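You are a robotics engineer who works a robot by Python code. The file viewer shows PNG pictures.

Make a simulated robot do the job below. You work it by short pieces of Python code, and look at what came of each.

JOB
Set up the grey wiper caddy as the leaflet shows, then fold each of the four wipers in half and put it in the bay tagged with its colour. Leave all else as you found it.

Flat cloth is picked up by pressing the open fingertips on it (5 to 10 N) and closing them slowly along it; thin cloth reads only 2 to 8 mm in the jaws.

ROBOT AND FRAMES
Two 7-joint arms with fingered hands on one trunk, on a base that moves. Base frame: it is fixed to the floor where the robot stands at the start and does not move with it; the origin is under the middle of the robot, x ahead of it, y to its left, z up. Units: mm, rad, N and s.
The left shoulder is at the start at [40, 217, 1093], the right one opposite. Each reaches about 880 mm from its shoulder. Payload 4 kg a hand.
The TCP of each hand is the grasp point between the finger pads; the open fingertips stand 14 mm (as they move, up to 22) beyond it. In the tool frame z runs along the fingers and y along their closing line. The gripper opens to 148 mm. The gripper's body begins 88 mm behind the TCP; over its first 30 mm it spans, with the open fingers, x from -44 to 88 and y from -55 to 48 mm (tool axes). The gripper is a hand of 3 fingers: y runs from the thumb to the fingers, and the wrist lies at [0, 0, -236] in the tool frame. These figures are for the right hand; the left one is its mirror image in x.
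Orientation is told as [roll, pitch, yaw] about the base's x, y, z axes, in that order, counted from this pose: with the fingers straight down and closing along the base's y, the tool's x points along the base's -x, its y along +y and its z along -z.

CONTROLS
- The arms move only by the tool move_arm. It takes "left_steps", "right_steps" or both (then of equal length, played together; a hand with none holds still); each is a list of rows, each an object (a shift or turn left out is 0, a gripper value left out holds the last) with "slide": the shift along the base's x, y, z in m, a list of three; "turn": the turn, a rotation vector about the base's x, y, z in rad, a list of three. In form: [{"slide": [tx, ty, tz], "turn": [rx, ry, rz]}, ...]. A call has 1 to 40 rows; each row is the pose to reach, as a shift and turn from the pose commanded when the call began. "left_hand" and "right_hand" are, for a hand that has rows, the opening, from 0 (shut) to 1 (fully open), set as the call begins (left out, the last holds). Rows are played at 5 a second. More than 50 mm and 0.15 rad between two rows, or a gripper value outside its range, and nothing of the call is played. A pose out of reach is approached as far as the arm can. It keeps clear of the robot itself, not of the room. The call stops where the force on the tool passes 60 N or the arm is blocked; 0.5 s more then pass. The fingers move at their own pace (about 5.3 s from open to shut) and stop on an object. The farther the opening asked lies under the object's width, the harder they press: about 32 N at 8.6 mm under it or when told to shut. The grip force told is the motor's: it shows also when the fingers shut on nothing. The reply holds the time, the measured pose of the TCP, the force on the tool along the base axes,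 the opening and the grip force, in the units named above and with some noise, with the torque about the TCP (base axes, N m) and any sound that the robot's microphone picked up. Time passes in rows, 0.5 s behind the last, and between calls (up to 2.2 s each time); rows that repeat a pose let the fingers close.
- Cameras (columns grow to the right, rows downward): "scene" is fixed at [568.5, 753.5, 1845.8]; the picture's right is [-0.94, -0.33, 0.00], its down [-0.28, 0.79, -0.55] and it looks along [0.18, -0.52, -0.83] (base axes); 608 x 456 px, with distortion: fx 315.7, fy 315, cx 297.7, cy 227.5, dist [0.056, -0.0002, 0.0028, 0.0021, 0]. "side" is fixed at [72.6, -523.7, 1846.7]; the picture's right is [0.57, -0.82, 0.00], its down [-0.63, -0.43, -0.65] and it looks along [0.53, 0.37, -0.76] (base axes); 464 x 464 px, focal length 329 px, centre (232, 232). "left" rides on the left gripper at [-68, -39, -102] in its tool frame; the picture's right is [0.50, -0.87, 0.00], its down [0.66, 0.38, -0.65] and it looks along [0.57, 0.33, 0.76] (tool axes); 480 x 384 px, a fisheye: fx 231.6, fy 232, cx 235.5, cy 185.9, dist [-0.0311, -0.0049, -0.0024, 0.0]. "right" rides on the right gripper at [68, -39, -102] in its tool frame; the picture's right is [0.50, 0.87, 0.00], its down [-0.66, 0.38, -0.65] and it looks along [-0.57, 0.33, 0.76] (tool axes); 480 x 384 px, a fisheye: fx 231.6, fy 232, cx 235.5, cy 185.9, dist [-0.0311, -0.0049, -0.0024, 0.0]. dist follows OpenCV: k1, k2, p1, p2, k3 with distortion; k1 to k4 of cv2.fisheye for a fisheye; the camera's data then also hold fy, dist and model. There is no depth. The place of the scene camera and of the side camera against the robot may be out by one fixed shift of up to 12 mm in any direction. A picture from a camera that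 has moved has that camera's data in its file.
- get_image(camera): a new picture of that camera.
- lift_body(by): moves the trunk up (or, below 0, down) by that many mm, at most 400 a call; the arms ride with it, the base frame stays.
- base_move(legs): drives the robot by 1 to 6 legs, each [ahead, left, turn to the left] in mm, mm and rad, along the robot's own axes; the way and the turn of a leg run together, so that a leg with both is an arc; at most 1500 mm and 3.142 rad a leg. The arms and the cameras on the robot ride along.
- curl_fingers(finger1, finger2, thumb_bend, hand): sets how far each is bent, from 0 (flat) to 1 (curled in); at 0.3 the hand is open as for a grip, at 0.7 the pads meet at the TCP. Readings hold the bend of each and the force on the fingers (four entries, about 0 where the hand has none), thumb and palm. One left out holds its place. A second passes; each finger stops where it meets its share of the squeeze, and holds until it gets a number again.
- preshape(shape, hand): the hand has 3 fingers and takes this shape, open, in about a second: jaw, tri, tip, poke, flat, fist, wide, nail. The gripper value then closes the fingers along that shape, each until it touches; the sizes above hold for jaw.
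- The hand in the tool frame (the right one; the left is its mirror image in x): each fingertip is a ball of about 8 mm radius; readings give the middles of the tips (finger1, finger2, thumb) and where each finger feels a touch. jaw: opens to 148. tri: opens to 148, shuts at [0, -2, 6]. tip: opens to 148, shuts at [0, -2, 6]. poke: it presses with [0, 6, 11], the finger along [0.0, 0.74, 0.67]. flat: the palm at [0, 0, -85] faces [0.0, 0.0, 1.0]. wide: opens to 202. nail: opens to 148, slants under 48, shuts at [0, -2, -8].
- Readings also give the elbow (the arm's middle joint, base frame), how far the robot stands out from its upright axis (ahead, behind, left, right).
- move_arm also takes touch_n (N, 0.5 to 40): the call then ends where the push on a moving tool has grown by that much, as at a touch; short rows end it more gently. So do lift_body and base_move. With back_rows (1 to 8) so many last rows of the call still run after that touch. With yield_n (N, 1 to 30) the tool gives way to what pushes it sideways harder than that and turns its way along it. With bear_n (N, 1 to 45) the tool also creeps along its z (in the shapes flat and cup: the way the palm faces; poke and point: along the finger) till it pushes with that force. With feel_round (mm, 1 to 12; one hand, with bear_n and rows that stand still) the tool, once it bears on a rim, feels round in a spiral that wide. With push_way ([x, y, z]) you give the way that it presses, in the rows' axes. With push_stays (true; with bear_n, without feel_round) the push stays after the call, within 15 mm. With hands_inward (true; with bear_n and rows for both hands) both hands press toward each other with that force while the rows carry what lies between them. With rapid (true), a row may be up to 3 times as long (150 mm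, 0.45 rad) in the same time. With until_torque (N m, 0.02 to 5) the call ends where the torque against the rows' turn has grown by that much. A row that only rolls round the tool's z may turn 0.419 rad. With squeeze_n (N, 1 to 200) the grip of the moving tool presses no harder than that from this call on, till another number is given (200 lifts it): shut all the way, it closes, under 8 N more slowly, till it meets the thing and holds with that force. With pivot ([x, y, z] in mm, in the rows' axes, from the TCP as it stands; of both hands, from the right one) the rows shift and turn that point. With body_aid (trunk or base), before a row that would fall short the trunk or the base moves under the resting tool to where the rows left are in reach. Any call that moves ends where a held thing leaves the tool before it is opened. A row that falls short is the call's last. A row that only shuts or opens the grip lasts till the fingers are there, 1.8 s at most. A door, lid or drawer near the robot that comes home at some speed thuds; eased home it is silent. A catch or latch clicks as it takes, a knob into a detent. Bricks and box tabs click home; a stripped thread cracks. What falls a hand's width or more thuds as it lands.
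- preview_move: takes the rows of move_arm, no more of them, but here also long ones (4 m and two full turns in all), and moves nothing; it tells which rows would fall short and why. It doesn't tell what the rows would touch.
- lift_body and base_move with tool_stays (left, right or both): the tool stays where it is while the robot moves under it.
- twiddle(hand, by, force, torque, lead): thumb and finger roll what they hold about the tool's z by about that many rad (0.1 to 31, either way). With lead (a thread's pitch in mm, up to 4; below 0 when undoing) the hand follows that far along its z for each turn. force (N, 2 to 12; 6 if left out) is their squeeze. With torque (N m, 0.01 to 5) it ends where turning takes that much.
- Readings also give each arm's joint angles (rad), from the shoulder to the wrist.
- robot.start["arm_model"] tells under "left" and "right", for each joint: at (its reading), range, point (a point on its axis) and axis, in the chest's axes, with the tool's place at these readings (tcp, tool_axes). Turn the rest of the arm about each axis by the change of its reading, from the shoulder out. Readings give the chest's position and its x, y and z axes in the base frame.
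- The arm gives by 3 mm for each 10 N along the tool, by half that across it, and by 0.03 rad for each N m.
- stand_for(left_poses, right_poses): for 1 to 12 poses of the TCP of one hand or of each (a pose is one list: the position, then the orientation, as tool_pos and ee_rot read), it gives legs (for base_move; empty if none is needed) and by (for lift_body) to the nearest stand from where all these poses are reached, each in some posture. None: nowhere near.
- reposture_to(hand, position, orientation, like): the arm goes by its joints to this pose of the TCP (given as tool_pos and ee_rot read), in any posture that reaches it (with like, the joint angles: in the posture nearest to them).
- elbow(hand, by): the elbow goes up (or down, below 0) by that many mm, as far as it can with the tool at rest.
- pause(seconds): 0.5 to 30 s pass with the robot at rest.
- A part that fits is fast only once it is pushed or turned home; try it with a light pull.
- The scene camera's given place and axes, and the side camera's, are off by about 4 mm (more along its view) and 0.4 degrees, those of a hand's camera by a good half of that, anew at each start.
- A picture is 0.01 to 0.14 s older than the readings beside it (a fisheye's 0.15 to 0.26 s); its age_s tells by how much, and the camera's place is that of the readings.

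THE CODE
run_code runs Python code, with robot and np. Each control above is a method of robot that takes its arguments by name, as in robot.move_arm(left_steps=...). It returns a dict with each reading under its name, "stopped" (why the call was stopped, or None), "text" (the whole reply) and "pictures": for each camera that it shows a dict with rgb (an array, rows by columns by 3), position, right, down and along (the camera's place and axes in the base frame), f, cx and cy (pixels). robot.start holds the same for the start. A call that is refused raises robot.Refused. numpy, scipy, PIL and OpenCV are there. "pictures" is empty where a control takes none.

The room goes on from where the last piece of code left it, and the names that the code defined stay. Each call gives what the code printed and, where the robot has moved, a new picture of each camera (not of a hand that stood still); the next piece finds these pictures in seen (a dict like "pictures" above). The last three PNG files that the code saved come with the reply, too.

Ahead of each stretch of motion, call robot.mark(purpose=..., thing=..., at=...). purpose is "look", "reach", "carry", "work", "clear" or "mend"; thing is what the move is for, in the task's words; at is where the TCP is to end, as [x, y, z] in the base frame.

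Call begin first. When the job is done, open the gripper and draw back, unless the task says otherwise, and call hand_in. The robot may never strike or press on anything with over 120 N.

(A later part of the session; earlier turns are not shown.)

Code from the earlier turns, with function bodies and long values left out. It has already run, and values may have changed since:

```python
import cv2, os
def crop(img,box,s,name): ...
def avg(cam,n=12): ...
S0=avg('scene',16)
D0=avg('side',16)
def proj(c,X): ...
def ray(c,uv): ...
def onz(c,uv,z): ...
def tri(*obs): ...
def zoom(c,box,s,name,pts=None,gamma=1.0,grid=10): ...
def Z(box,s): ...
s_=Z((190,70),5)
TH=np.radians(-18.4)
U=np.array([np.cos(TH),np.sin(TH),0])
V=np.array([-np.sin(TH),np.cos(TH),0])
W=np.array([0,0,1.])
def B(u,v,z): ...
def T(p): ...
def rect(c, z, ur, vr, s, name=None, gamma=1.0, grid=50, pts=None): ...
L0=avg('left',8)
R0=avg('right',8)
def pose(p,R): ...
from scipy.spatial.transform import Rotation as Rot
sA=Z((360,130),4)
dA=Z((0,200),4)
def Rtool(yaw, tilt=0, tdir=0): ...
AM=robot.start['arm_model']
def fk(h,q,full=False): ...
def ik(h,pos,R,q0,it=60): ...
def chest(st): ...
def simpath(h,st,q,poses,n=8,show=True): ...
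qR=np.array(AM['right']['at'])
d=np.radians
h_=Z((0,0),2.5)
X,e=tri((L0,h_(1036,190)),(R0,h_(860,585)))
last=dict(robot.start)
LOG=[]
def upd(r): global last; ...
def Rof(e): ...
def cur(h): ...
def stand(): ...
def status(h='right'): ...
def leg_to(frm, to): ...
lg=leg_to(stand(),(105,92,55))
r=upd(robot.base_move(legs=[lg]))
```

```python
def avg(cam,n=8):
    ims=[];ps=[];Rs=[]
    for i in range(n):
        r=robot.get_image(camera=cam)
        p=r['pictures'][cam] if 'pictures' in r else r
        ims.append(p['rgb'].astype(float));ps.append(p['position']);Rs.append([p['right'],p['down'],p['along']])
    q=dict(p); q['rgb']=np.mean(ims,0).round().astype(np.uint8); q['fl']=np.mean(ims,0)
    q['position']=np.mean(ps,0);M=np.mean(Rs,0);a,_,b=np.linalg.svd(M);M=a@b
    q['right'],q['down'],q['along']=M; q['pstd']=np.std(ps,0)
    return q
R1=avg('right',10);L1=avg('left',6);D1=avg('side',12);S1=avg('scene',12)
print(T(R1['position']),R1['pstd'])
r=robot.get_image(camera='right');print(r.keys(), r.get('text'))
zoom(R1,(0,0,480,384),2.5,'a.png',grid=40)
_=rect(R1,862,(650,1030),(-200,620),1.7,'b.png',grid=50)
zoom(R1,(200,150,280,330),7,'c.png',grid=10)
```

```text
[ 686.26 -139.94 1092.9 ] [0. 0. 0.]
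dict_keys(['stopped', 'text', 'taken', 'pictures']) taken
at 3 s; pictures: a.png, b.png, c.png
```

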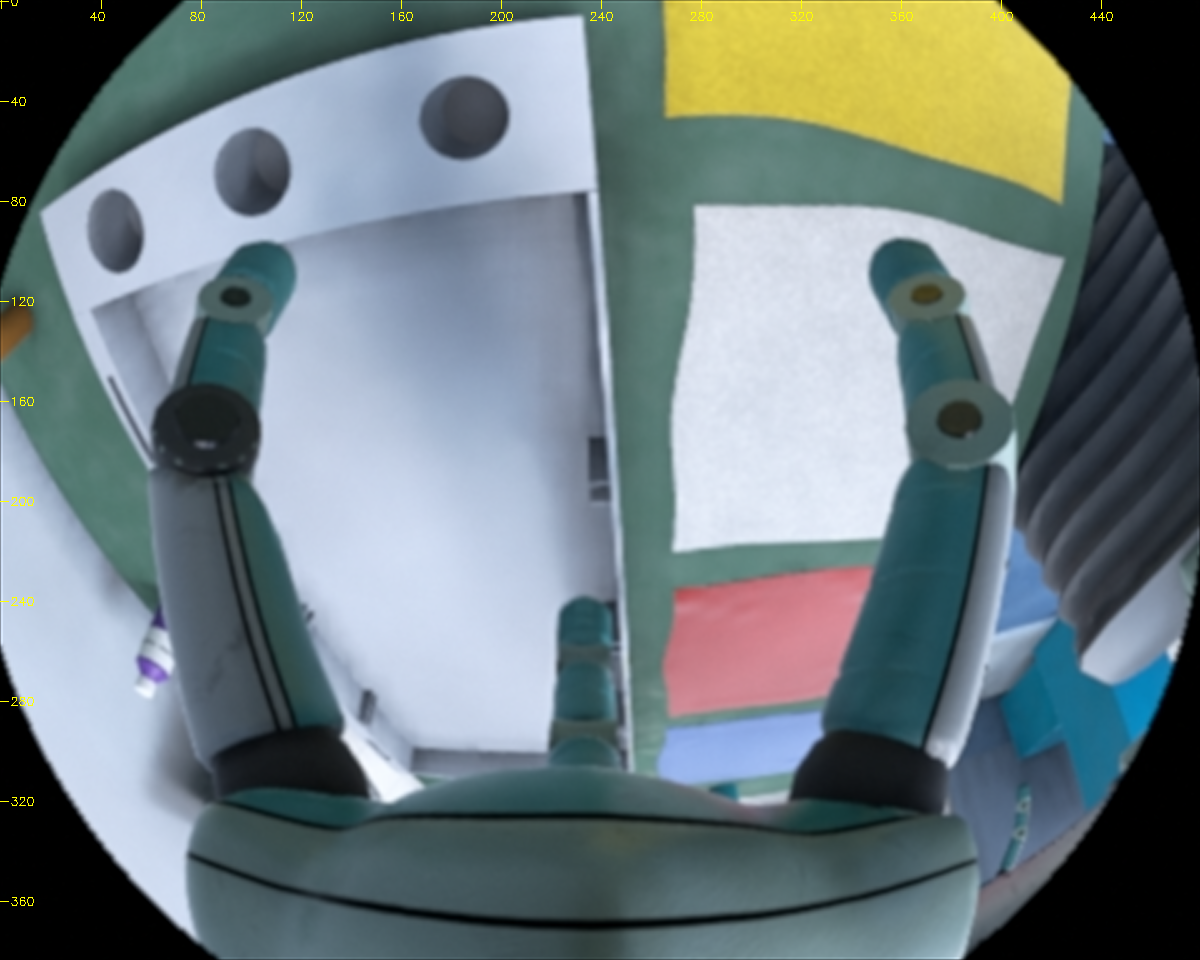

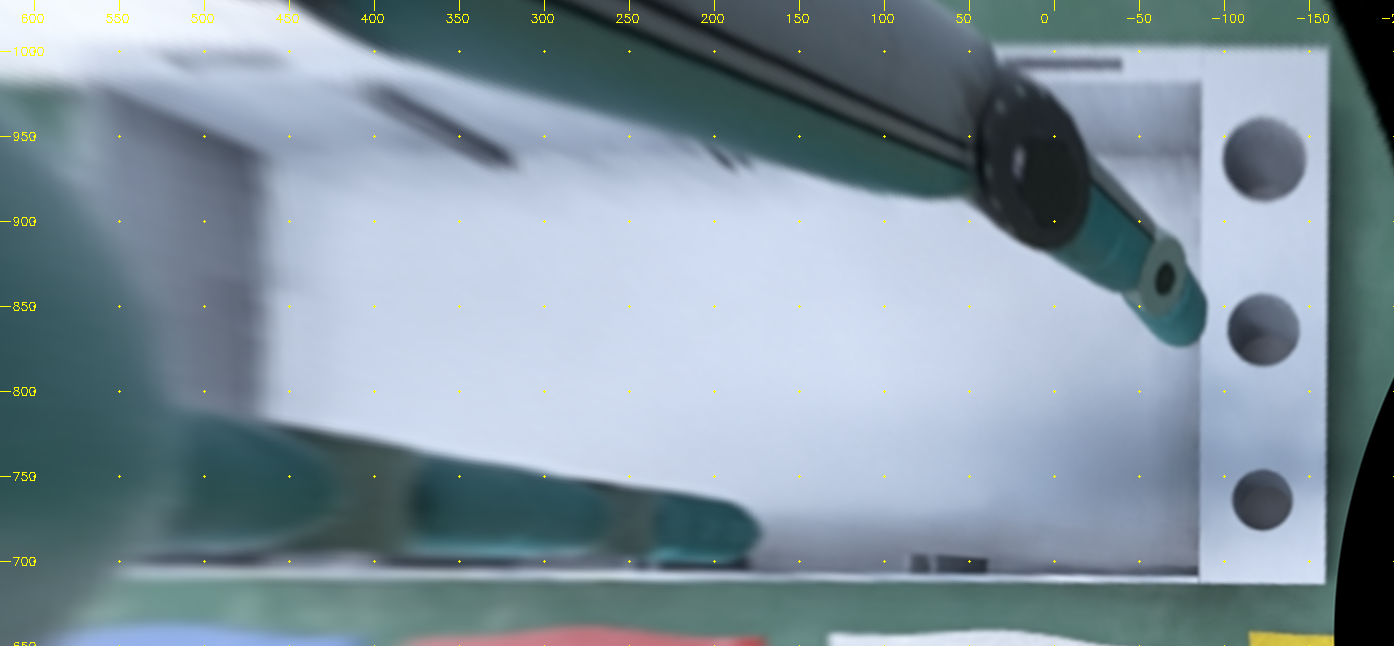

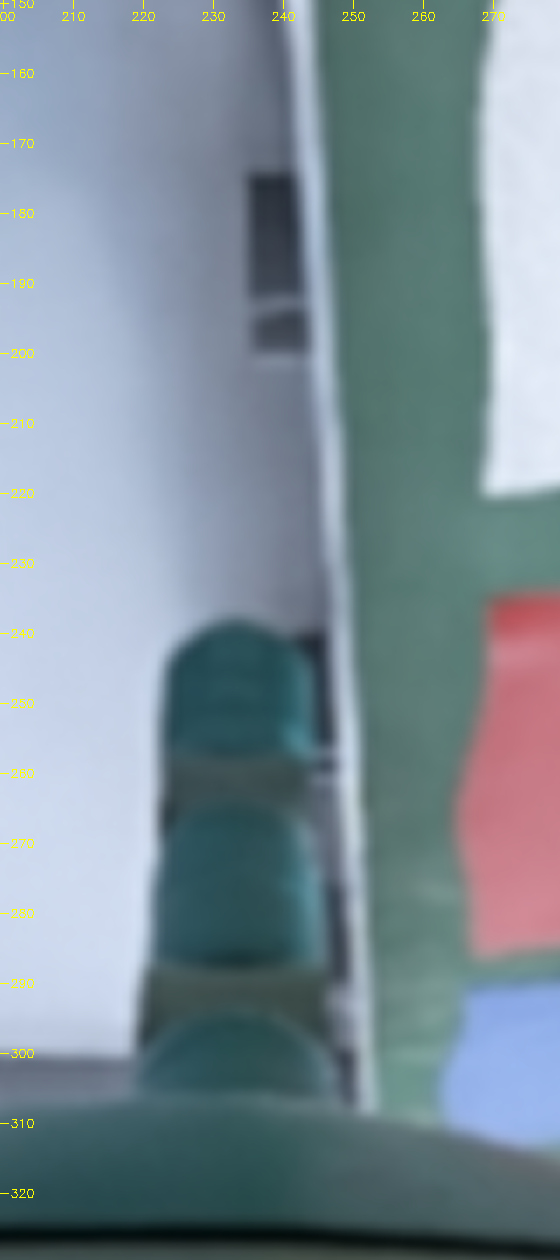

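```python
from scipy.interpolate import CubicSpline, PchipInterpolator
def mkpath(p0,R0_,wps,step=40,rstep=0.12,n=None,ease=True,hold=0):
    # wps: list of (p,R); smooth path through them -> list of (p,R)
    P=[p0]+[np.array(w[0],float) for w in wps];Rs=[R0_]+[w[1] for w in wps]
    rv=[np.zeros(3)]
    for R in Rs[1:]:
        v=Rot.from_matrix(R@R0_.T).as_rotvec();nv=np.linalg.norm(v)
        if nv>1e-6:
            alt=v*(1-2*np.pi/nv)
            if np.linalg.norm(alt-rv[-1])<np.linalg.norm(v-rv[-1]): v=alt
        rv.append(v)
    P=np.array(P);rv=np.array(rv)
    seg=np.maximum(np.maximum(np.linalg.norm(np.diff(P,axis=0),axis=1)/step,np.linalg.norm(np.diff(rv,axis=0),axis=1)/rstep),1e-3)
    s=np.r_[0,np.cumsum(seg)]
    Pb=np.array([T(p) for p in P])
    f=PchipInterpolator(s,np.c_[Pb,rv])
    N=n or max(1,int(np.ceil(s[-1]*(1.0)+(2 if ease else 0))))
    while True:
        if ease and N>=4:
            w=np.ones(N);w[0]=0.45;w[-1]=0.35;w[-2]=0.75;w[1]=min(w[1],0.85)
        else: w=np.ones(N)
        ss=np.cumsum(w)/w.sum()*s[-1];Y=f(ss)
        out=[(B(*y[:3]),Rot.from_rotvec(y[3:]).as_matrix()@R0_) for y in Y]
        pp=[(p0,R0_)]+out
        ok=all(np.linalg.norm(a[0]-b[0])<49 and Rot.from_matrix(a[1]@b[1].T).magnitude()<0.147 for a,b in zip(pp,pp[1:]))
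        if ok or n: break
        N+=1
    return out+[out[-1]]*hold
def torows(p0,R0_,path):
    return [{'slide':[float(x) for x in (p-p0)/1000],'turn':[float(x) for x in Rot.from_matrix(R@R0_.T).as_rotvec()]} for p,R in path]
def plan(h,wps,**k):
    p0,R0_=cur(h);return torows(p0,R0_,mkpath(p0,R0_,wps,**k))
def prev(h,wps,**k):
    rows=plan(h,wps,**k);r=robot.preview_move(**{h+'_steps':rows});print(len(rows),r['text']);return r
def go(h,wps,grip=None,step=40,rstep=0.12,n=None,ease=True,hold=0,show=True,**kw):
    rows=plan(h,wps,step=step,rstep=rstep,n=n,ease=ease,hold=hold)
    a={h+'_steps':rows}
    if grip is not None: a[h+'_hand']=float(grip)
    r=upd(robot.move_arm(**a,**kw))
    ex=[l for l in r['text'].split('\n') if not l.startswith(('left_','right_','clock','trunk tr','robot x','stands out','chest '))]
    if ex: print(ex)
    if show: status(h)
    return r
def mark(p,thing,at): robot.mark(purpose=p,thing=thing,at=[float(x) for x in at])
TILT=d(25)
Rd=Rtool(d(-5.8),TILT,d(-5.8));Rs=Rtool(0,TILT,0)
pg=B(849,-431,875);pre=pg+B(-15,1.5,60)
r=prev('right',[(pre,Rd),(pg,Rd)])
r=prev('right',[(pre,Rd),(pg,Rd),(pg+60*W,Rd),(B(837,78,950),Rs),(B(837,78,872),Rs),(B(837,410,950),Rs),(B(837,410,872),Rs)],n=40)
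```

```text
17 every row is in reach
right fingertips at the last pose, as now bent (base frame): [[628.0, -615.0, 841.0], [746.0, -667.0, 901.0], [636.0, -753.0, 871.0]]
40 every row is in reach
right fingertips at the last pose, as now bent (base frame): [[876.0, 183.0, 838.0], [998.0, 142.0, 898.0], [898.0, 46.0, 868.0]]
at 3 s; pictures: scene, side
```

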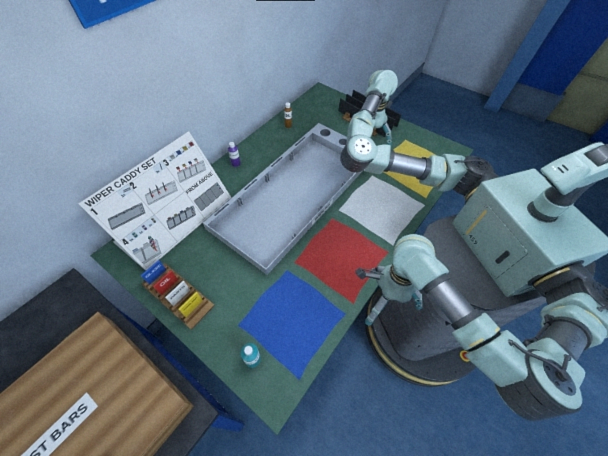

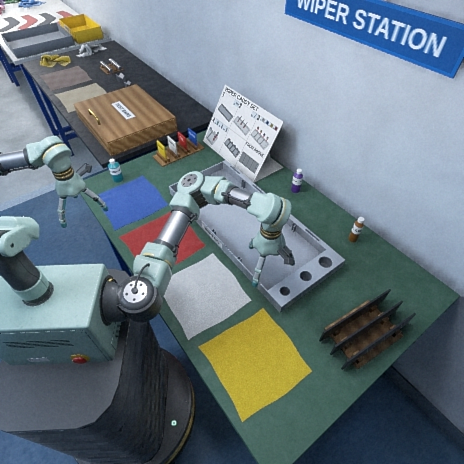

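```python
pre=B(838,-430,950)
mark('reach','divider',pg)
r=go('right',[(pre,Rd)],grip=40/148,step=32,rstep=0.08)
R2=avg('right',8)
zoom(R2,(0,0,480,384),2.5,'a.png',grid=40,gamma=0.7)
```

```text
["right joints allow a turn about the tool's z of: [3.142, -2.793]"]
right t 7.4 T [ 836.2 -430.9  951.2] zdir [ 0.42 -0.04 -0.91] ydir [0.1  0.99 0.  ] F [-0.  -0.5 -2.1] tq [ 0.07 -0.14  0.05] gap 40.0 gf 0.0 stop None
   q [ 1.29  1.37  1.4   0.93  1.59  2.11 -0.23] elb [ 628. -175. 1088.] tips [[23.6, 13.3, 5.8], [-24.2, 14.3, 6.3], [-0.2, -28.1, 6.5]] stand [102.4  87.2  55.1] chestz 1094.4
at 7 s; pictures: scene, right, side, a.png
```

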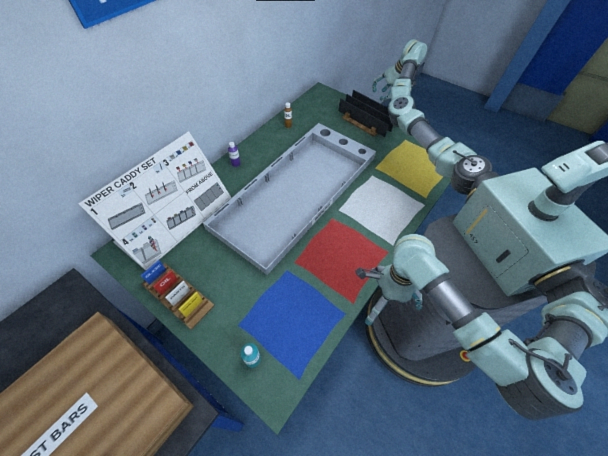

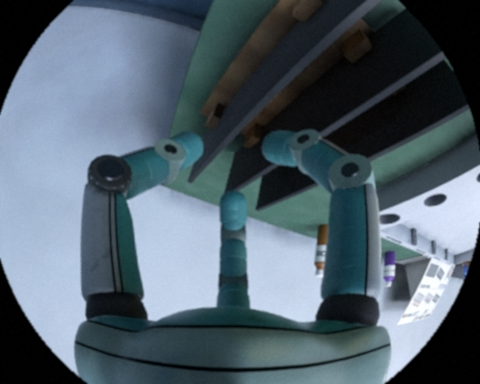

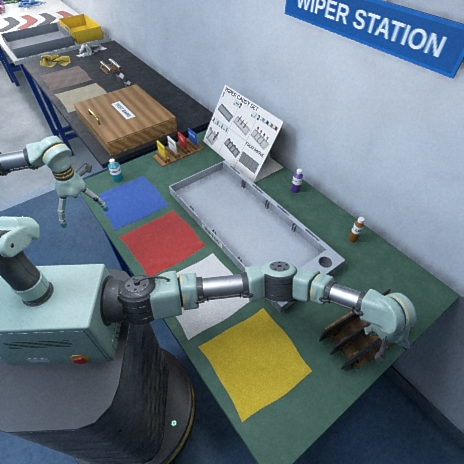

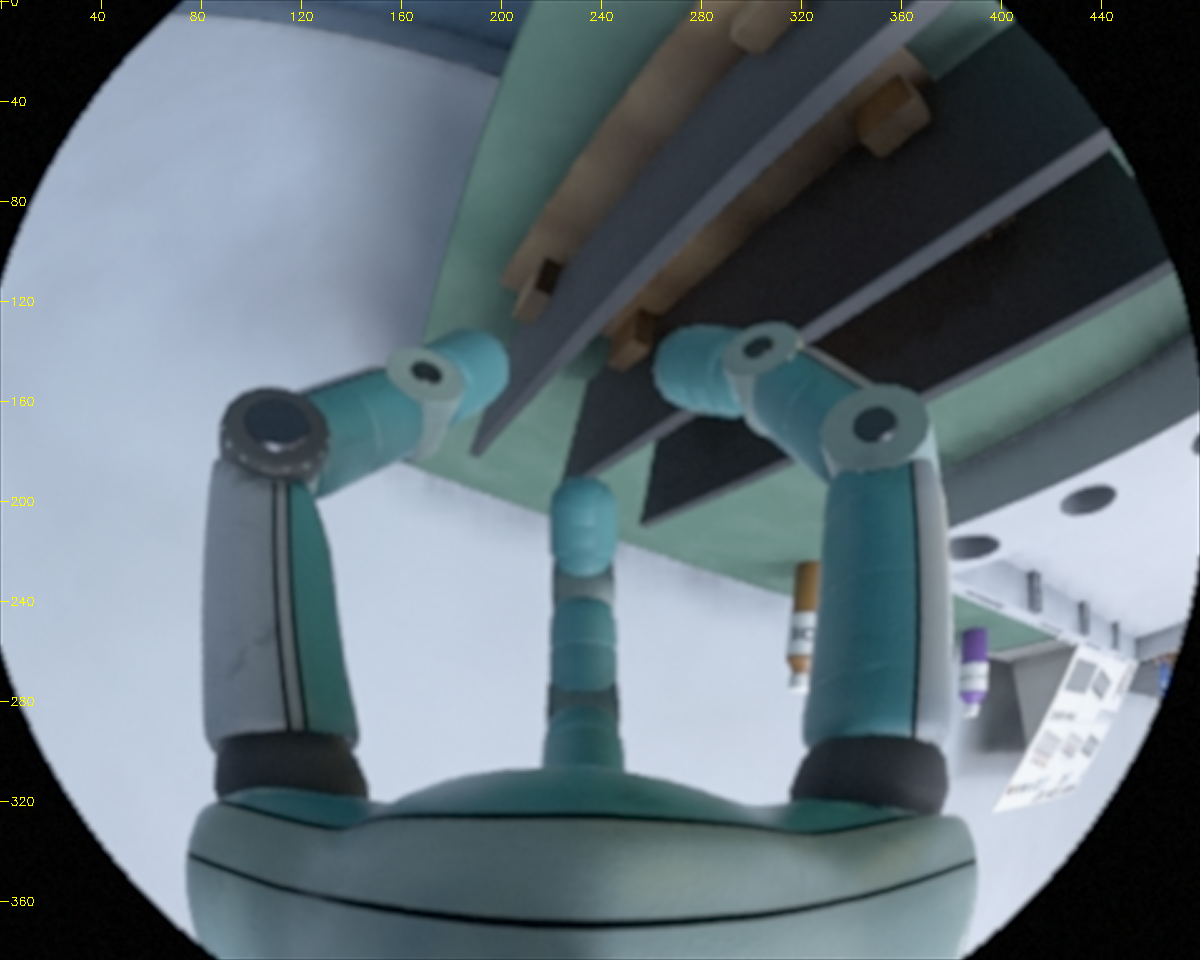

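```python
def tipsW(h):
    p,R=cur(h);return [p+R@np.array(t) for t in last[h+'_fingertips']]
def ballring(c,X,r,n=24):
    a=X-np.array(c['position']);a/=np.linalg.norm(a);e1=np.cross(a,[0.3,0.2,1]);e1/=np.linalg.norm(e1);e2=np.cross(a,e1)
    return [X+r*(np.cos(t)*e1+np.sin(t)*e2) for t in np.linspace(0,2*np.pi,n,endpoint=False)]
pts=sum([ballring(R2,X,8) for X in tipsW('right')],[])
zoom(R2,(160,110,310,240),8,'a.png',pts=pts,gamma=0.7)
_=rect(R2,892,(690,1030),(-480,-280),3.5,'b.png',gamma=0.6,grid=20)
zoom(R2,(360,180,480,330),8,'c.png')
p,R=cur('right');print(R.T@(R2['position']-p),R.T@R2['right'],R.T@R2['down'],R.T@R2['along'])
```

```text
[  68.25  -38.17 -100.76] [0.5  0.87 0.  ] [-0.66  0.38 -0.65] [-0.57  0.33  0.76]
at 7 s; pictures: a.png, b.png, c.png
```

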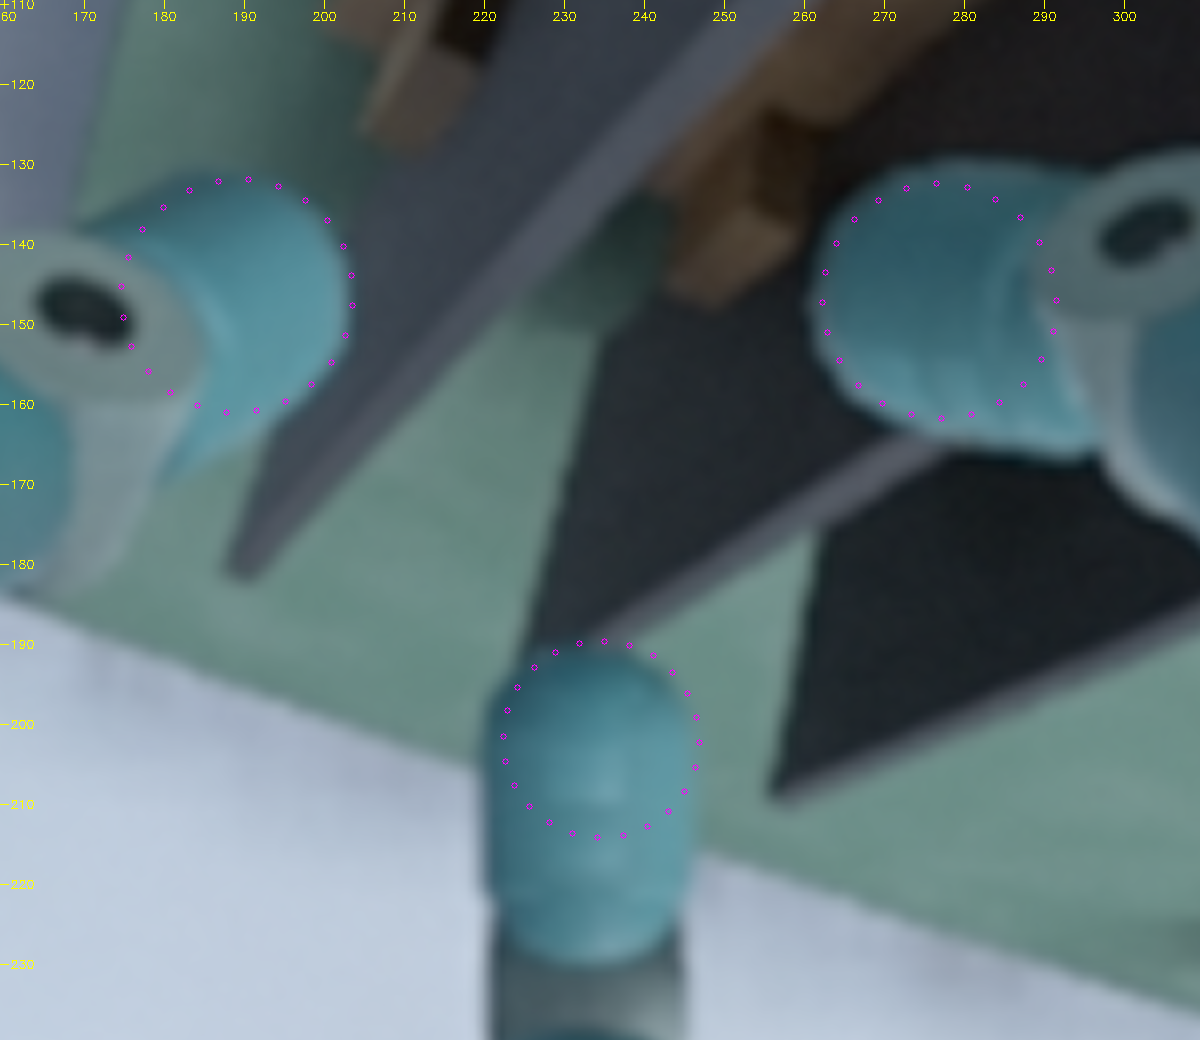

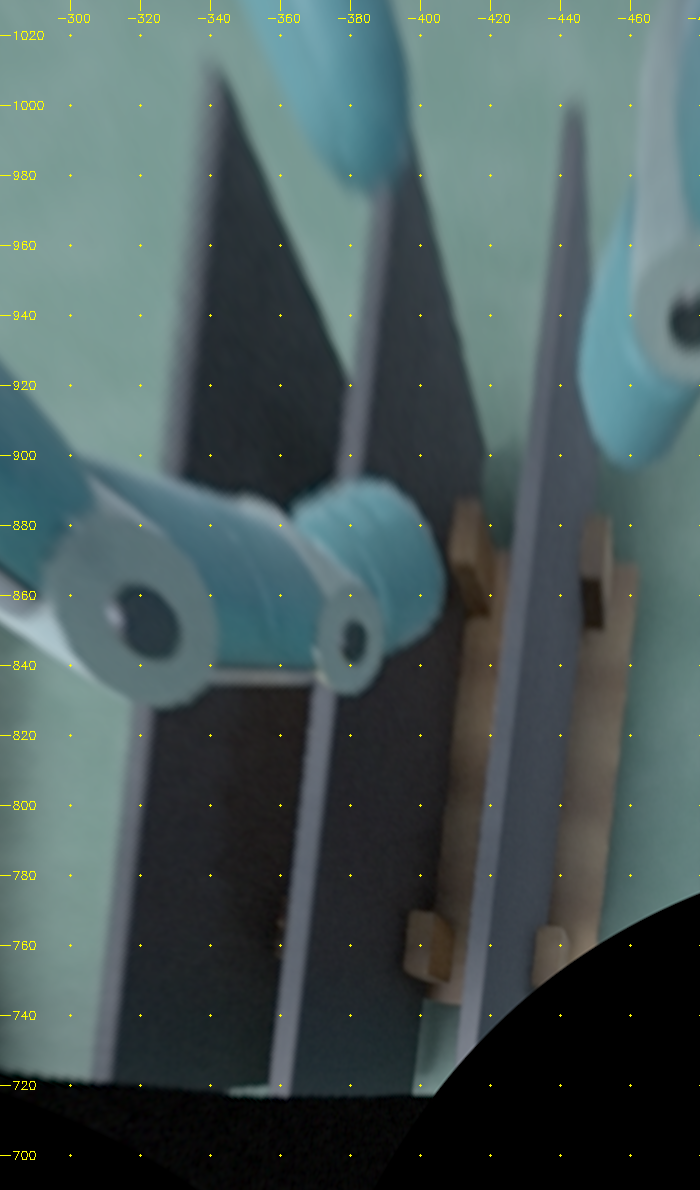

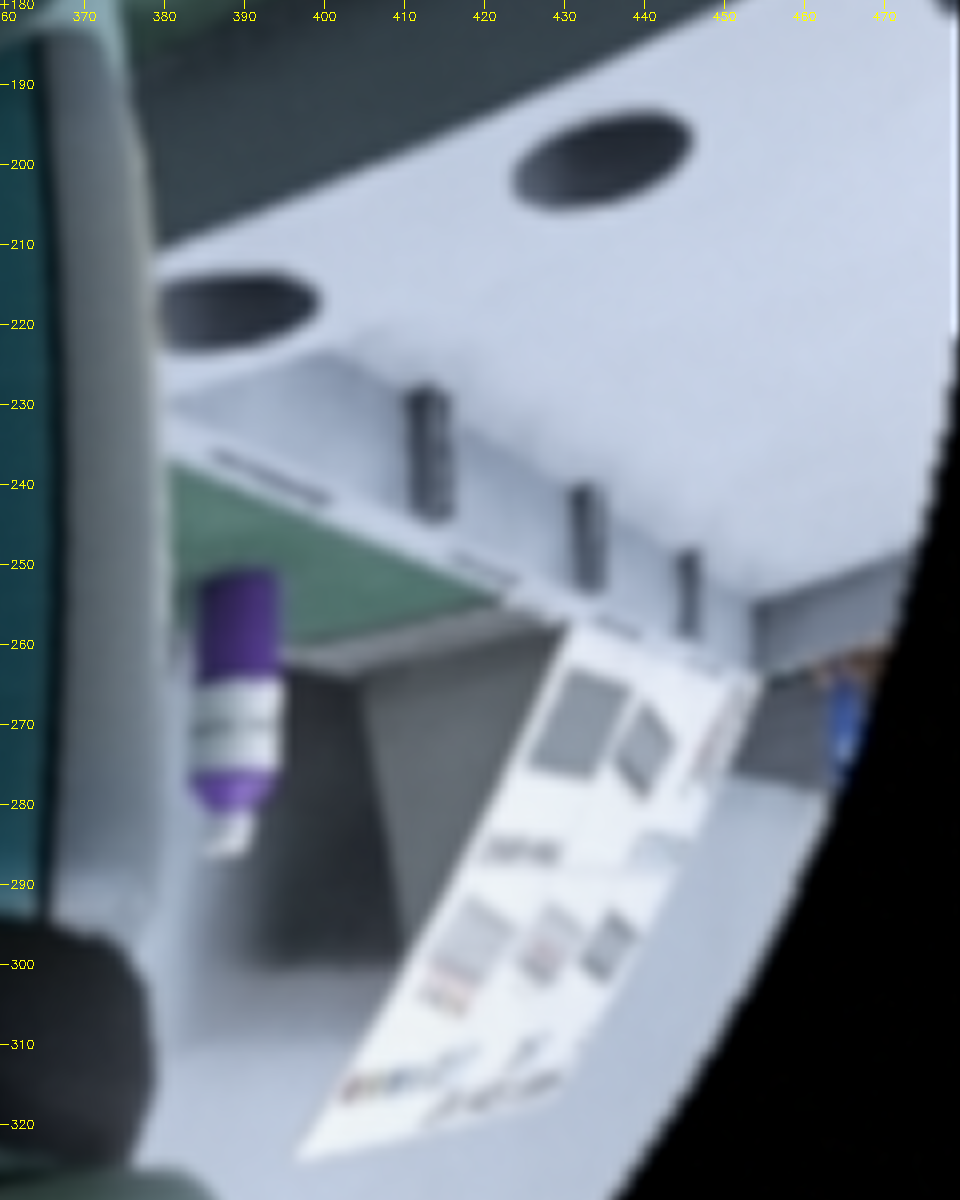

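```python
from scipy.optimize import least_squares
from scipy.ndimage import map_coordinates, gaussian_filter1d
CAL={k:np.zeros(6) for k in('scene','side','left','right')}
for c,k in [(S0,'scene'),(S1,'scene'),(D0,'side'),(D1,'side'),(L0,'left'),(L1,'left'),(R0,'right'),(R1,'right'),(R2,'right')]: c['name']=k
_avg=avg
def avg(cam,n=8):
    q=_avg(cam,n);q['name']=cam
    if cam in('left','right'): q['tcp']=cur(cam);q['tips']=np.array(last[cam+'_fingertips']);q['gap']=last[cam+'_finger_gap']
    return q
def cc(c,cal=None):
    x=(cal or CAL)[c['name']];M=np.array([c['right'],c['down'],c['along']]).T
    q=dict(c);q['position']=np.array(c['position'])+M@x[:3];M2=M@Rot.from_rotvec(x[3:]/1000).as_matrix()
    q['right'],q['down'],q['along']=M2.T;return q
def sampimg(c,P):
    img=c.get('fl',c['rgb']);return np.stack([map_coordinates(img[...,k].astype(float),[P[...,1],P[...,0]],order=3,mode='nearest') for k in range(3)],-1)
def findedge(c,px,nrm,w=2.5,thr=5,sign=0):
    t=np.arange(-w-1,w+1.01,0.1);P=px[:,None,:]+t[None,:,None]*nrm[:,None,:]
    tg=np.c_[-nrm[:,1],nrm[:,0]]
    I=(sampimg(c,P)+sampimg(c,P+0.7*tg[:,None,:])+sampimg(c,P-0.7*tg[:,None,:]))/3
    G=gaussian_filter1d(I,4,axis=1,order=1)*10
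    g=np.linalg.norm(G,axis=2)/np.sqrt(3)
    if sign: g=g*(np.sign(G.sum(2))==sign)
    g=g[:,10:-10];tt=t[10:-10];i=g.argmax(1);ok=(g.max(1)>thr)&(i>0)&(i<len(tt)-1)
    H,Wd=c['rgb'].shape[:2];ok&=(px[:,0]>4)&(px[:,0]<Wd-5)&(px[:,1]>4)&(px[:,1]<H-5)
    if c.get('model')=='fisheye': ok&=np.hypot(px[:,0]-c['cx'],px[:,1]-c['cy'])<236
    return px+tt[i][:,None]*nrm,ok
def seg(A,Bq,n=12,a=0.05,b=0.95):
    t=np.linspace(a,b,n)[:,None];A=np.array(A,float);Bq=np.array(Bq,float);X=A+t*(Bq-A);return X,np.tile((Bq-A)/np.linalg.norm(Bq-A),(n,1))
def circ(C,r,n=20):
    t=np.linspace(0,2*np.pi,n,endpoint=False)[:,None];return C+r*(np.cos(t)*U+np.sin(t)*V),-np.sin(t)*U+np.cos(t)*V
def caddy(m):
    ps=m['psi']/1000;eu=np.cos(ps)*U+np.sin(ps)*V;ev=-np.sin(ps)*U+np.cos(ps)*V;O=B(m['u0'],m['v0'],m['zt'])
    F=lambda a,b,z=0:O+a*eu+b*ev+z*W  # origin: front right outer top corner
    Lu,Lv=m['Lu'],m['Lv'];E={}
    E['oF']=seg(F(0,0),F(0,Lv),30,.01,.99);E['oB']=seg(F(Lu,0),F(Lu,Lv),30,.01,.99);E['oR']=seg(F(0,0),F(Lu,0),16);E['oL']=seg(F(0,Lv),F(Lu,Lv),16)
    E['iR']=seg(F(m['tf'],m['wb']),F(Lu-m['tb'],m['wb']),16);E['iB']=seg(F(Lu-m['tb'],m['wb']),F(Lu-m['tb'],Lv),30,.01,.98);E['iF']=seg(F(m['tf'],m['wb']),F(m['tf'],Lv),30,.01,.98)
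    for i in (1,2,3): E['h%d'%i]=circ(F(m['hu%d'%i],m['hv']),m['hr%d'%i])
    return E,F
def boxedges(C,ax,hs,camp,n=10,crease=False):
    # ax: 3 unit vectors, hs: half sizes; silhouette edges seen from camp
    E={}
    for k in range(3):
        i,j=[x for x in range(3) if x!=k]
        for si in(-1,1):
            for sj in(-1,1):
                M=C+si*hs[i]*ax[i]+sj*hs[j]*ax[j]
                fi=(camp-M)@(si*ax[i])>0;fj=(camp-M)@(sj*ax[j])>0
                if fi!=fj or (crease and fi and fj): E[(k,si,sj)]=seg(M-hs[k]*ax[k],M+hs[k]*ax[k],n if hs[k]<60 else 2*n,0.12 if hs[k]<60 else .03,0.88 if hs[k]<60 else .97)
    return E
def divbox(m,i):
    y=m['dy%d'%i]/1000;eu=np.cos(y)*U+np.sin(y)*V;ev=-np.sin(y)*U+np.cos(y)*V;l=m['dl%d'%i]/1000
    ev,ez=np.cos(l)*ev+np.sin(l)*W,np.cos(l)*W-np.sin(l)*ev
    return B(m['du%d'%i],m['dv%d'%i],m['dzt'])-ez*m['dH']/2,[eu,ev,ez],[m['dL']/2,m['dT']/2,m['dH']/2]
def fit(m,free,obsf,prior={},cams=(),iters=(3,2,1.5),fixedobs=None,verbose=True):
    # obsf(m,cal)-> list of (cam, key, X, tangent, opts)
    m=dict(m);cal={k:v.copy() for k,v in CAL.items()};m0=dict(m)
    sig={'scene':[8,8,8,7,7,7],'side':[8,8,8,7,7,7],'left':[1.5,1.5,2,4,4,4],'right':[1.5,1.5,2,4,4,4]}
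    def unpack(x):
        mm=dict(m);ca=dict(cal)
        for k,v in zip(free,x): mm[k]=v
        for j,k in enumerate(cams): ca[k]=x[len(free)+6*j:len(free)+6*j+6]
        return mm,ca
    for w in iters:
        meas={}
        for c,key,X,tg,o in obsf(m,cal):
            q=cc(c,cal);px=proj(q,X);t2=proj(q,X+0.5*tg)-px;t2/=np.linalg.norm(t2,axis=1)[:,None];nr=np.c_[-t2[:,1],t2[:,0]]
            mp,ok=findedge(c,px,nr,w*o.get('ws',1),o.get('thr',5),o.get('sign',0))
            if 'mask' in c:
                ii=np.clip(px.round().astype(int),0,[c['mask'].shape[1]-1,c['mask'].shape[0]-1]);ok&=~c['mask'][ii[:,1],ii[:,0]]
            if 'sel' in o: ok&=o['sel']
            meas[(id(c),key)]=(mp,nr,ok)
        def res(x,det=False):
            mm,ca=unpack(x);out=[];dd={}
            for c,key,X,tg,o in obsf(mm,ca):
                if (id(c),key) not in meas: continue
                mp,nr,ok=meas[(id(c),key)];r=((proj(cc(c,ca),X)-mp)*nr).sum(1)[ok];out.append(r/0.4*o.get('w',1));dd[(c['name'],id(c)%1000,key)]=r
            if det: return dd
            r=np.concatenate(out);r=np.sign(r)*np.sqrt(2*np.log1p(r*r/2))
            pr=[(mm[k]-prior[k][0])/prior[k][1] if k in prior else (mm[k]-m0[k])/50 for k in free]
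            ex=fixedobs(mm,ca) if fixedobs else []
            return np.r_[r,pr,np.concatenate([ca[k]/sig[k] for k in cams]) if cams else [],ex]
        x0=np.r_[[m[k] for k in free],np.concatenate([cal[k] for k in cams]) if cams else []]
        s=least_squares(res,x0,method='lm',max_nfev=20*len(x0));m,cal=unpack(s.x)
    sd=np.sqrt(np.diag(np.linalg.pinv(s.jac.T@s.jac)))
    if verbose:
        print({k:'%.1f±%.1f'%(m[k],e) for k,e in zip(free,sd)})
        for k in cams: print(k,cal[k])
    return m,cal,res(s.x,True),meas
def handmask(c,dil=5):
    im=c['fl'];r,g,b=im[...,0],im[...,1],im[...,2]
    return None
def polymask(c,polys,s=2.5):
    M=np.zeros(c['rgb'].shape[:2],np.uint8)
    for p in polys: cv2.fillPoly(M,[(np.array(p)/s).astype(np.int32)],1)
    c['mask']=cv2.dilate(M,np.ones((9,9)))>0
palm=[(185,960),(185,830),(215,755),(365,770),(400,795),(540,765),(700,775),(790,790),(810,735),(945,745),(980,830),(980,960)]
openp=[palm,[(215,760),(150,500),(150,400),(200,280),(250,238),(297,250),(297,290),(265,350),(260,470),(345,730),(365,790)],[(800,780),(825,700),(905,460),(895,340),(868,260),(900,235),(965,280),(1015,410),(1005,500),(945,760)],[(548,775),(558,605),(585,595),(612,605),(622,775)]]
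for c in (R0,R1): polymask(c,openp)
g40=[palm,[(205,750),(205,480),(220,400),(385,365),(400,345),(480,328),(510,370),(490,410),(430,455),(320,495),(365,790)],[(800,780),(825,480),(750,420),(680,412),(653,370),(690,325),(790,320),(880,385),(930,410),(950,500),(950,760)],[(542,775),(552,490),(585,475),(617,490),(625,775)]]
polymask(R2,g40)
M={'u0':687,'v0':-160,'zt':862,'psi':-3,'Lu':316,'Lv':738,'tf':4.5,'tb':22,'wb':74,'hv':37,'hu1':249,'hu2':149,'hu3':49,'hr1':24.5,'hr2':21,'hr3':17.5,
 'dzt':892,'dH':66,'dL':286,'dT':5}
for i,(u,v) in zip((1,2,3),[(861,-325),(856,-376),(850,-428)]): M.update({'du%d'%i:u,'dv%d'%i:v,'dy%d'%i:-110,'dl%d'%i:0})
# initial shift of fixed cameras
for c in (S0,D0):
    Mx=np.array([c['right'],c['down'],c['along']]);CAL[c['name']][:3]=Mx@B(9.5,-3,2.5)
def obs1(m,cal):
    E,F=caddy(m);o=[]
    for c,keys in [(R1,['oF','oB','oR','iR','iB','iF','h1','h2','h3']),(R2,['oR','h1','h2']),(R0,['oF','h1','h2']),(S0,['oB','oR','iR','iB','h1','h2','h3','oF']),(D0,['oB','oR','oL','iB','h1','h2','h3'])]:
        for k in keys: o.append((c,k,*E[k],{}))
    for i in (1,2,3):
        C,ax,hs=divbox(m,i)
        for c in (S0,D0,R2):
            for k,e in boxedges(C,ax,hs,c['position'],n=6,crease=(c is R2)).items():
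                if k[0]==1: continue
                if k[0]==0 and k[2]==-1: continue
                if c is S0 and k[0]==0 and i!=3: continue
                if c is R2 and k[0]==2 and k[1]==-1: continue
                o.append((c,(i,k),*e,{'thr':3}))
    return o
import time;t=time.time()
M1,cal1,dd,meas=fit(M,list(M),obs1,prior={'dl1':(0,15),'dl2':(0,15),'dl3':(0,15),'dT':(5,1.5)},cams=('scene','side','right'))
print(time.time()-t)
for k,r in dd.items():
    if len(r): print(k,len(r),'%.2f %.2f'%(np.median(r),np.median(np.abs(r))))
```

```text
{'u0': '682.9±1.0', 'v0': '-161.7±0.7', 'zt': '861.3±1.6', 'psi': '-3.4±1.3', 'Lu': '314.9±1.0', 'Lv': '739.1±2.9', 'tf': '4.5±0.2', 'tb': '20.2±0.4', 'wb': '74.5±0.3', 'hv': '37.4±0.2', 'hu1': '249.2±0.8', 'hu2': '149.1±0.4', 'hu3': '49.2±0.2', 'hr1': '24.2±0.2', 'hr2': '20.9±0.1', 'hr3': '17.6±0.1', 'dzt': '893.7±1.5', 'dH': '81.1±45.0', 'dL': '285.6±1.2', 'dT': '5.5±0.1', 'du1': '855.4±1.7', 'dv1': '-325.8±0.8', 'dy1': '-112.4±1.9', 'dl1': '-3.6±8.0', 'du2': '850.0±1.8', 'dv2': '-375.6±0.8', 'dy2': '-112.9±1.8', 'dl2': '-4.2±7.1', 'du3': '844.6±1.8', 'dv3': '-425.6±0.9', 'dy3': '-111.9±1.6', 'dl3': '-4.0±9.0'}
scene [-12.48  -1.87   7.1    3.85   9.62  -5.91]
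side [ 3.99 -5.17  8.05 -3.66  3.67  1.45]
right [ 2.73 -1.81 -1.38  0.45  4.29  1.14]
10.924833297729492
('right', 144, 'oF') 27 -0.01 0.10
('right', 144, 'oB') 12 0.13 0.14
('right', 144, 'oR') 14 0.02 0.10
('right', 144, 'iR') 12 -0.00 0.10
('right', 144, 'iB') 10 0.31 0.54
('right', 144, 'iF') 12 0.00 0.12
('right', 144, 'h1') 20 -0.10 0.15
('right', 144, 'h2') 20 -0.17 0.17
('right', 144, 'h3') 20 -0.05 0.05
('right', 840, 'oR') 9 -0.08 0.08
('right', 840, 'h1') 11 0.34 0.34
('right', 840, 'h2') 20 0.20 0.20
('right', 96, 'oF') 4 0.12 0.12
('right', 96, 'h1') 13 0.18 0.18
('right', 96, 'h2') 15 0.27 0.27
('scene', 920, 'oB') 28 -0.07 0.09
('scene', 920, 'oR') 16 -0.09 0.09
('scene', 920, 'iR') 15 0.00 0.09
('scene', 920, 'iB') 30 0.00 0.32
('scene', 920, 'h1') 20 0.01 0.10
('scene', 920, 'h2') 20 0.09 0.09
('scene', 920, 'h3') 20 0.18 0.18
('scene', 920, 'oF') 30 0.08 0.18
('side', 496, 'oB') 28 -0.06 0.11
('side', 496, 'oR') 16 -0.02 0.07
('side', 496, 'oL') 16 0.01 0.05
('side', 496, 'iB') 30 0.09 0.35
('side', 496, 'h1') 20 0.02 0.08
('side', 496, 'h2') 20 0.06 0.07
('side', 496, 'h3') 20 0.19 0.19
('scene', 920, (1, (2, -1, -1))) 6 -0.11 0.11
('scene', 920, (1, (2, 1, 1))) 6 0.01 0.11
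('side', 496, (1, (0, 1, 1))) 10 -0.06 0.06
('side', 496, (1, (2, -1, 1))) 6 -0.05 0.05
('side', 496, (1, (2, 1, -1))) 6 0.09 0.09
('right', 840, (1, (0, -1, 1))) 8 0.07 0.07
('right', 840, (1, (0, 1, 1))) 6 -0.01 0.17
('right', 840, (1, (2, 1, -1))) 6 -0.02 0.13
('scene', 920, (2, (2, -1, -1))) 5 0.09 0.10
('scene', 920, (2, (2, 1, 1))) 5 -0.01 0.18
('side', 496, (2, (0, 1, 1))) 3 1.08 1.08
('side', 496, (2, (2, -1, 1))) 5 -0.12 0.12
('side', 496, (2, (2, 1, -1))) 6 0.05 0.09
('right', 840, (2, (0, -1, 1))) 6 -0.21 0.21
('right', 840, (2, (0, 1, 1))) 6 0.39 0.39
('right', 840, (2, (2, 1, -1))) 5 0.02 0.08
('scene', 920, (3, (0, -1, 1))) 12 0.12 0.12
('scene', 920, (3, (2, -1, -1))) 6 0.02 0.04
('scene', 920, (3, (2, 1, 1))) 4 -0.06 0.06
('side', 496, (3, (0, 1, 1))) 4 -0.04 0.06
('side', 496, (3, (2, -1, 1))) 6 -0.04 0.06
('side', 496, (3, (2, 1, -1))) 6 -0.00 0.03
('right', 840, (3, (0, -1, 1))) 9 0.04 0.15
('right', 840, (3, (0, 1, 1))) 11 -0.14 0.26
at 7 s; pictures: none, as the robot has not moved
```

```python
R1['tcp']=(np.array(LOG[0]['right_tool_pos']),Rof(LOG[0]['right_ee_rot']));R1['tips']=np.array(LOG[0]['right_fingertips'])
R2['tcp']=cur('right');R2['tips']=np.array(last['right_fingertips'])
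R0['tcp']=(np.array(robot.start['right_tool_pos']),Rof(robot.start['right_ee_rot']));R0['tips']=np.array(robot.start['right_fingertips'])
for c in (R0,R1,R2):
    p,R=c['tcp'];print(R.T@(c['position']-p),(R.T@np.array([c['right'],c['down'],c['along']]).T).T.round(4).tolist())
for c in (robot.start['pictures']['right'],seen['right']): print(c['position'])
print(R0['position'],R2['position'])
pts=sum([ballring(R1,R1['tcp'][0]+R1['tcp'][1]@t,8) for t in R1['tips']],[])
zoom(R1,(70,80,150,140),8,'a.png',pts=pts);zoom(R1,(330,80,410,140),8,'b.png',pts=pts);zoom(R1,(200,220,280,280),8,'c.png',pts=pts)
```

```text
[  67.32  -38.63 -100.88] [[0.5, 0.866, 0.0007], [-0.6552, 0.3788, -0.6536], [-0.5663, 0.3263, 0.7569]]
[  67.02  -39.24 -100.74] [[0.4995, 0.8663, -0.0], [-0.6557, 0.3781, -0.6535], [-0.5661, 0.3265, 0.7569]]
[  68.25  -38.17 -100.76] [[0.4993, 0.8664, 0.0014], [-0.6551, 0.3785, -0.6539], [-0.5671, 0.3256, 0.7566]]
[ 143.3 -608.  1093.2]
[ 546.4 -664.8 1013.5]
[ 143.3 -608.  1093.2] [ 546.4 -664.8 1013.5]
at 7 s; pictures: a.png, b.png, c.png
```

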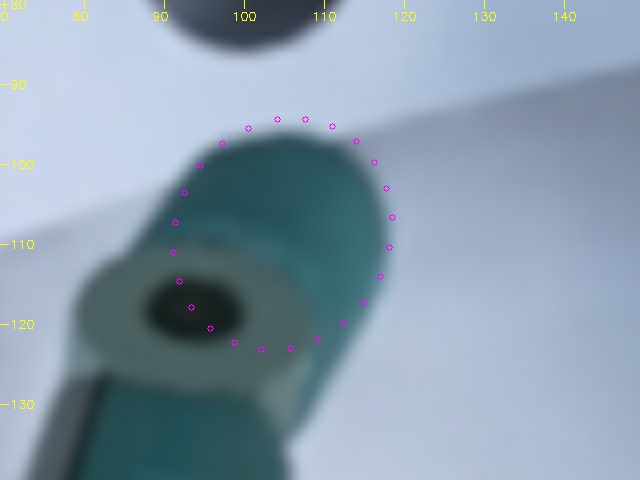

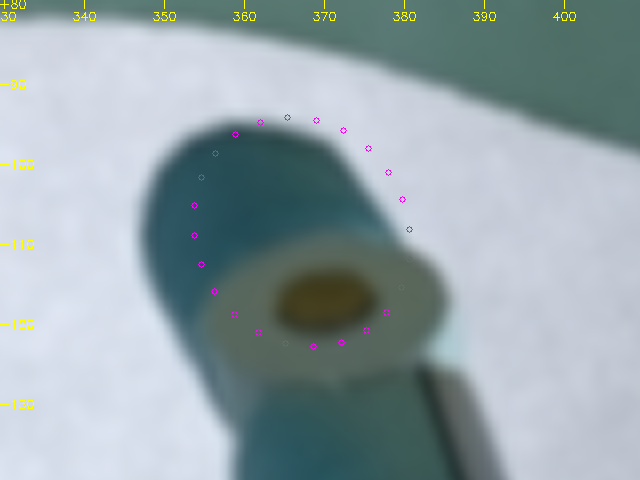

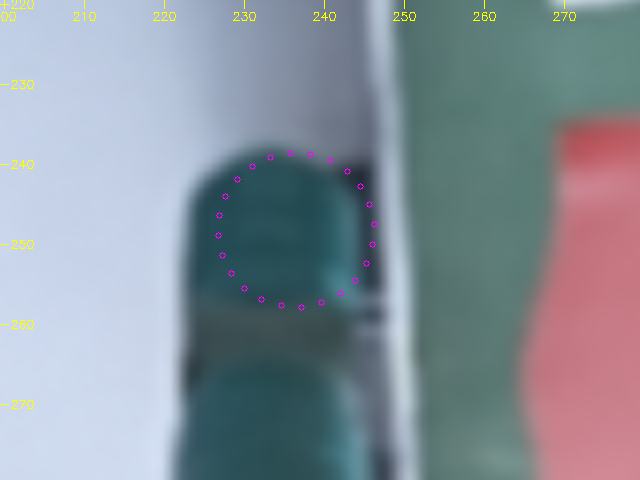

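```python
CAMT={'right':np.array([67.5,-38.8,-100.8]),'left':np.array([-67.5,-38.8,-100.8])}
a=np.array([[0.4996,0.8662,0.0],[-0.6553,0.3780,-0.6537],[-0.5663,0.3266,0.7568]]);uu_,_,vv_=np.linalg.svd(a);a=uu_@vv_
CAMR={'right':a,'left':np.array([[a[0,0],-a[0,1],-a[0,2]],[-a[1,0],a[1,1],a[1,2]],[-a[2,0],a[2,1],a[2,2]]])}
def tcpc(c):
    h=c['name'];Mw=np.array([c['right'],c['down'],c['along']]).T;R=Mw@CAMR[h];return c['position']-R@CAMT[h],R
def slack(m,nm,c,X):
    if nm+'_0' not in m: return X
    s=np.array([m[nm+'_%d'%i] for i in range(6)]);p=tcpc(c)[0]
    return X+s[:3]+np.cross(s[3:]/1000,X-p)
def addslack(m,prior,nm,sp=0.6,sr=1.5):
    for i in range(6): m.setdefault(nm+'_%d'%i,0.);prior[nm+'_%d'%i]=(0,sp if i<3 else sr)
def tiparcs(c,m,cal,base={0:(45,26),1:(-45,26),2:(0,-52)}):
    p,R=tcpc(c);o=[];cp=cc(c,cal)['position']
    for i,t in enumerate(c['tips']):
        X=p+R@t;a=X-cp;a/=np.linalg.norm(a)
        rad=np.r_[t[:2],0];rad/=np.linalg.norm(rad)
        dirn=R@(np.array([0,0,1.])*0.8-0.6*rad);e1=dirn-a*(dirn@a);e1/=np.linalg.norm(e1);e2=np.cross(a,e1)
        th=np.linspace(-1.3,1.3,9)[:,None]
        o.append((c,('tip',i),X+m['tr']*(np.cos(th)*e1+np.sin(th)*e2),-np.sin(th)*e1+np.cos(th)*e2,{'w':0.35,'nomask':1,'thr':4}))
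    return o
R1n=dict(R1);R1n.pop('mask');R2n=dict(R2);R2n.pop('mask');R0n=dict(R0);R0n.pop('mask')
M=dict(M1);M['tr']=8.5;M['dH']=68;PR={'dl1':(0,15),'dl2':(0,15),'dl3':(0,15),'dT':(5.5,1.5),'dH':(68,3)}
addslack(M,PR,'R1');addslack(M,PR,'R2');addslack(M,PR,'R0',2,2)
CAL.update({k:cal1[k].copy() for k in('scene','side')});CAL['right']=np.array([1.,0,0,0,3,0])
def obs2(m,cal):
    o=[]
    for c,k,X,tg,op in obs1(m,cal):
        nm='R1' if c is R1 else 'R2' if c is R2 else 'R0' if c is R0 else ''
        if k=='iB': continue
        o.append((c,k,slack(m,nm,c,X),tg,op))
    for c in (R1n,R2n,R0n): o+=tiparcs(c,m,cal)
    return o
M2,cal2,dd,meas=fit(M,list(M),obs2,prior=PR,cams=('scene','side','right'),iters=(3,2))
for k,r in dd.items():
    if len(r) and k[2][0]=='tip': print(k,r)
```

```text
{'u0': '684.3±0.6', 'v0': '-161.3±0.6', 'zt': '863.0±0.9', 'psi': '-3.6±1.8', 'Lu': '316.6±1.1', 'Lv': '739.8±3.0', 'tf': '0.1±0.2', 'tb': '20.6±49.8', 'wb': '74.7±0.3', 'hv': '37.5±0.2', 'hu1': '250.1±0.8', 'hu2': '149.5±0.5', 'hu3': '49.3±0.2', 'hr1': '24.3±0.2', 'hr2': '21.0±0.1', 'hr3': '17.7±0.1', 'dzt': '895.1±0.9', 'dH': '68.0±3.0', 'dL': '287.3±1.1', 'dT': '5.5±0.1', 'du1': '857.3±1.1', 'dv1': '-326.1±0.7', 'dy1': '-111.6±2.4', 'dl1': '-5.4±8.8', 'du2': '852.6±1.2', 'dv2': '-376.4±0.6', 'dy2': '-112.7±2.3', 'dl2': '0.9±7.9', 'du3': '846.1±1.3', 'dv3': '-426.5±0.6', 'dy3': '-112.1±2.0', 'dl3': '2.6±9.2', 'tr': '8.5±0.2', 'R1_0': '0.6±0.5', 'R1_1': '0.1±0.5', 'R1_2': '-0.4±0.5', 'R1_3': '-0.8±1.3', 'R1_4': '1.1±1.3', 'R1_5': '-0.2±1.3', 'R2_0': '-0.5±0.5', 'R2_1': '0.0±0.6', 'R2_2': '0.3±0.5', 'R2_3': '-0.9±1.4', 'R2_4': '0.8±1.3', 'R2_5': '0.5±1.3', 'R0_0': '0.5±1.7', 'R0_1': '-1.0±1.3', 'R0_2': '1.2±1.3', 'R0_3': '-0.7±1.9', 'R0_4': '-1.0±1.7', 'R0_5': '-0.2±1.7'}
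scene [-14.12  -3.34  -2.23   2.72   8.4   -4.67]
side [ 0.7  -6.79  5.8  -3.01  7.06  0.05]
right [ 1.2  -0.45 -2.59 -1.76  3.12  0.92]
('right', 640, ('tip', 0)) [0.23 1.18 1.03 0.72]
('right', 640, ('tip', 1)) [ 0.49  0.16 -0.55 -0.56 -0.57 -0.96 -0.86 -0.64 -0.62]
('right', 640, ('tip', 2)) [0.54 0.63 0.69 0.66 0.65 0.76 1.   0.48]
('right', 920, ('tip', 0)) [-0.97 -1.38 -1.25 -1.61 -1.75 -0.87  0.1   0.88  1.94]
('right', 920, ('tip', 1)) [ 0.77  0.08  1.8  -0.99 -0.18 -0.98 -0.48 -0.09]
('right', 920, ('tip', 2)) [-0.93 -0.06 -0.01 -0.38 -0.45 -0.62 -0.08 -0.33  0.15]
at 7 s; pictures: none, as the robot has not moved
```

```python
CAL.update(cal2);M=M2;M['tf']=4.5
def cur_read(h): return np.array(last[h+'_tool_pos'],float),Rof(last[h+'_ee_rot'])
def cur(h):
    p=robot.get_image(camera=h)['pictures'][h];p=dict(p);p['name']=h;return tcpc(p)
print(T(cur('right')[0]),T(cur_read('right')[0]))
def divgrasp(i):
    y=M['dy%d'%i]/1000;R=Rtool(y,TILT,y)
    return B(M['du%d'%i],M['dv%d'%i],877)-6*R[:,2]+3.6*R[:,1],R
pg,Rg=divgrasp(3)
mark('reach','divider',pg)
r=go('right',[(pg+25*W,Rg),(pg,Rg)],step=20)
print(T(pg))
R3=avg('right',6)
zoom(R3,(0,0,480,384),2.5,'a.png',grid=40,gamma=0.7)
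```

```text
[ 835.64 -430.35  950.91] [ 836.16 -430.9   951.2 ]
["right joints allow a turn about the tool's z of: [3.142, -2.793]"]
right t 9.0 T [ 843.7 -422.8  882.8] zdir [ 0.42 -0.05 -0.91] ydir [0.11 0.99 0.  ] F [-0.5 -0.2 -2.5] tq [ 0.01 -0.22  0.03] gap 40.0 gf 0.1 stop None
   q [ 1.3   1.3   1.65  0.97  1.57  1.83 -0.18] elb [ 637. -155. 1075.] tips [[23.6, 13.3, 5.8], [-24.2, 14.3, 6.3], [-0.2, -28.1, 6.5]] stand [102.4  87.2  55.1] chestz 1094.4
[ 843.97 -422.6   882.44]
at 9 s; pictures: scene, right, side, a.png
```

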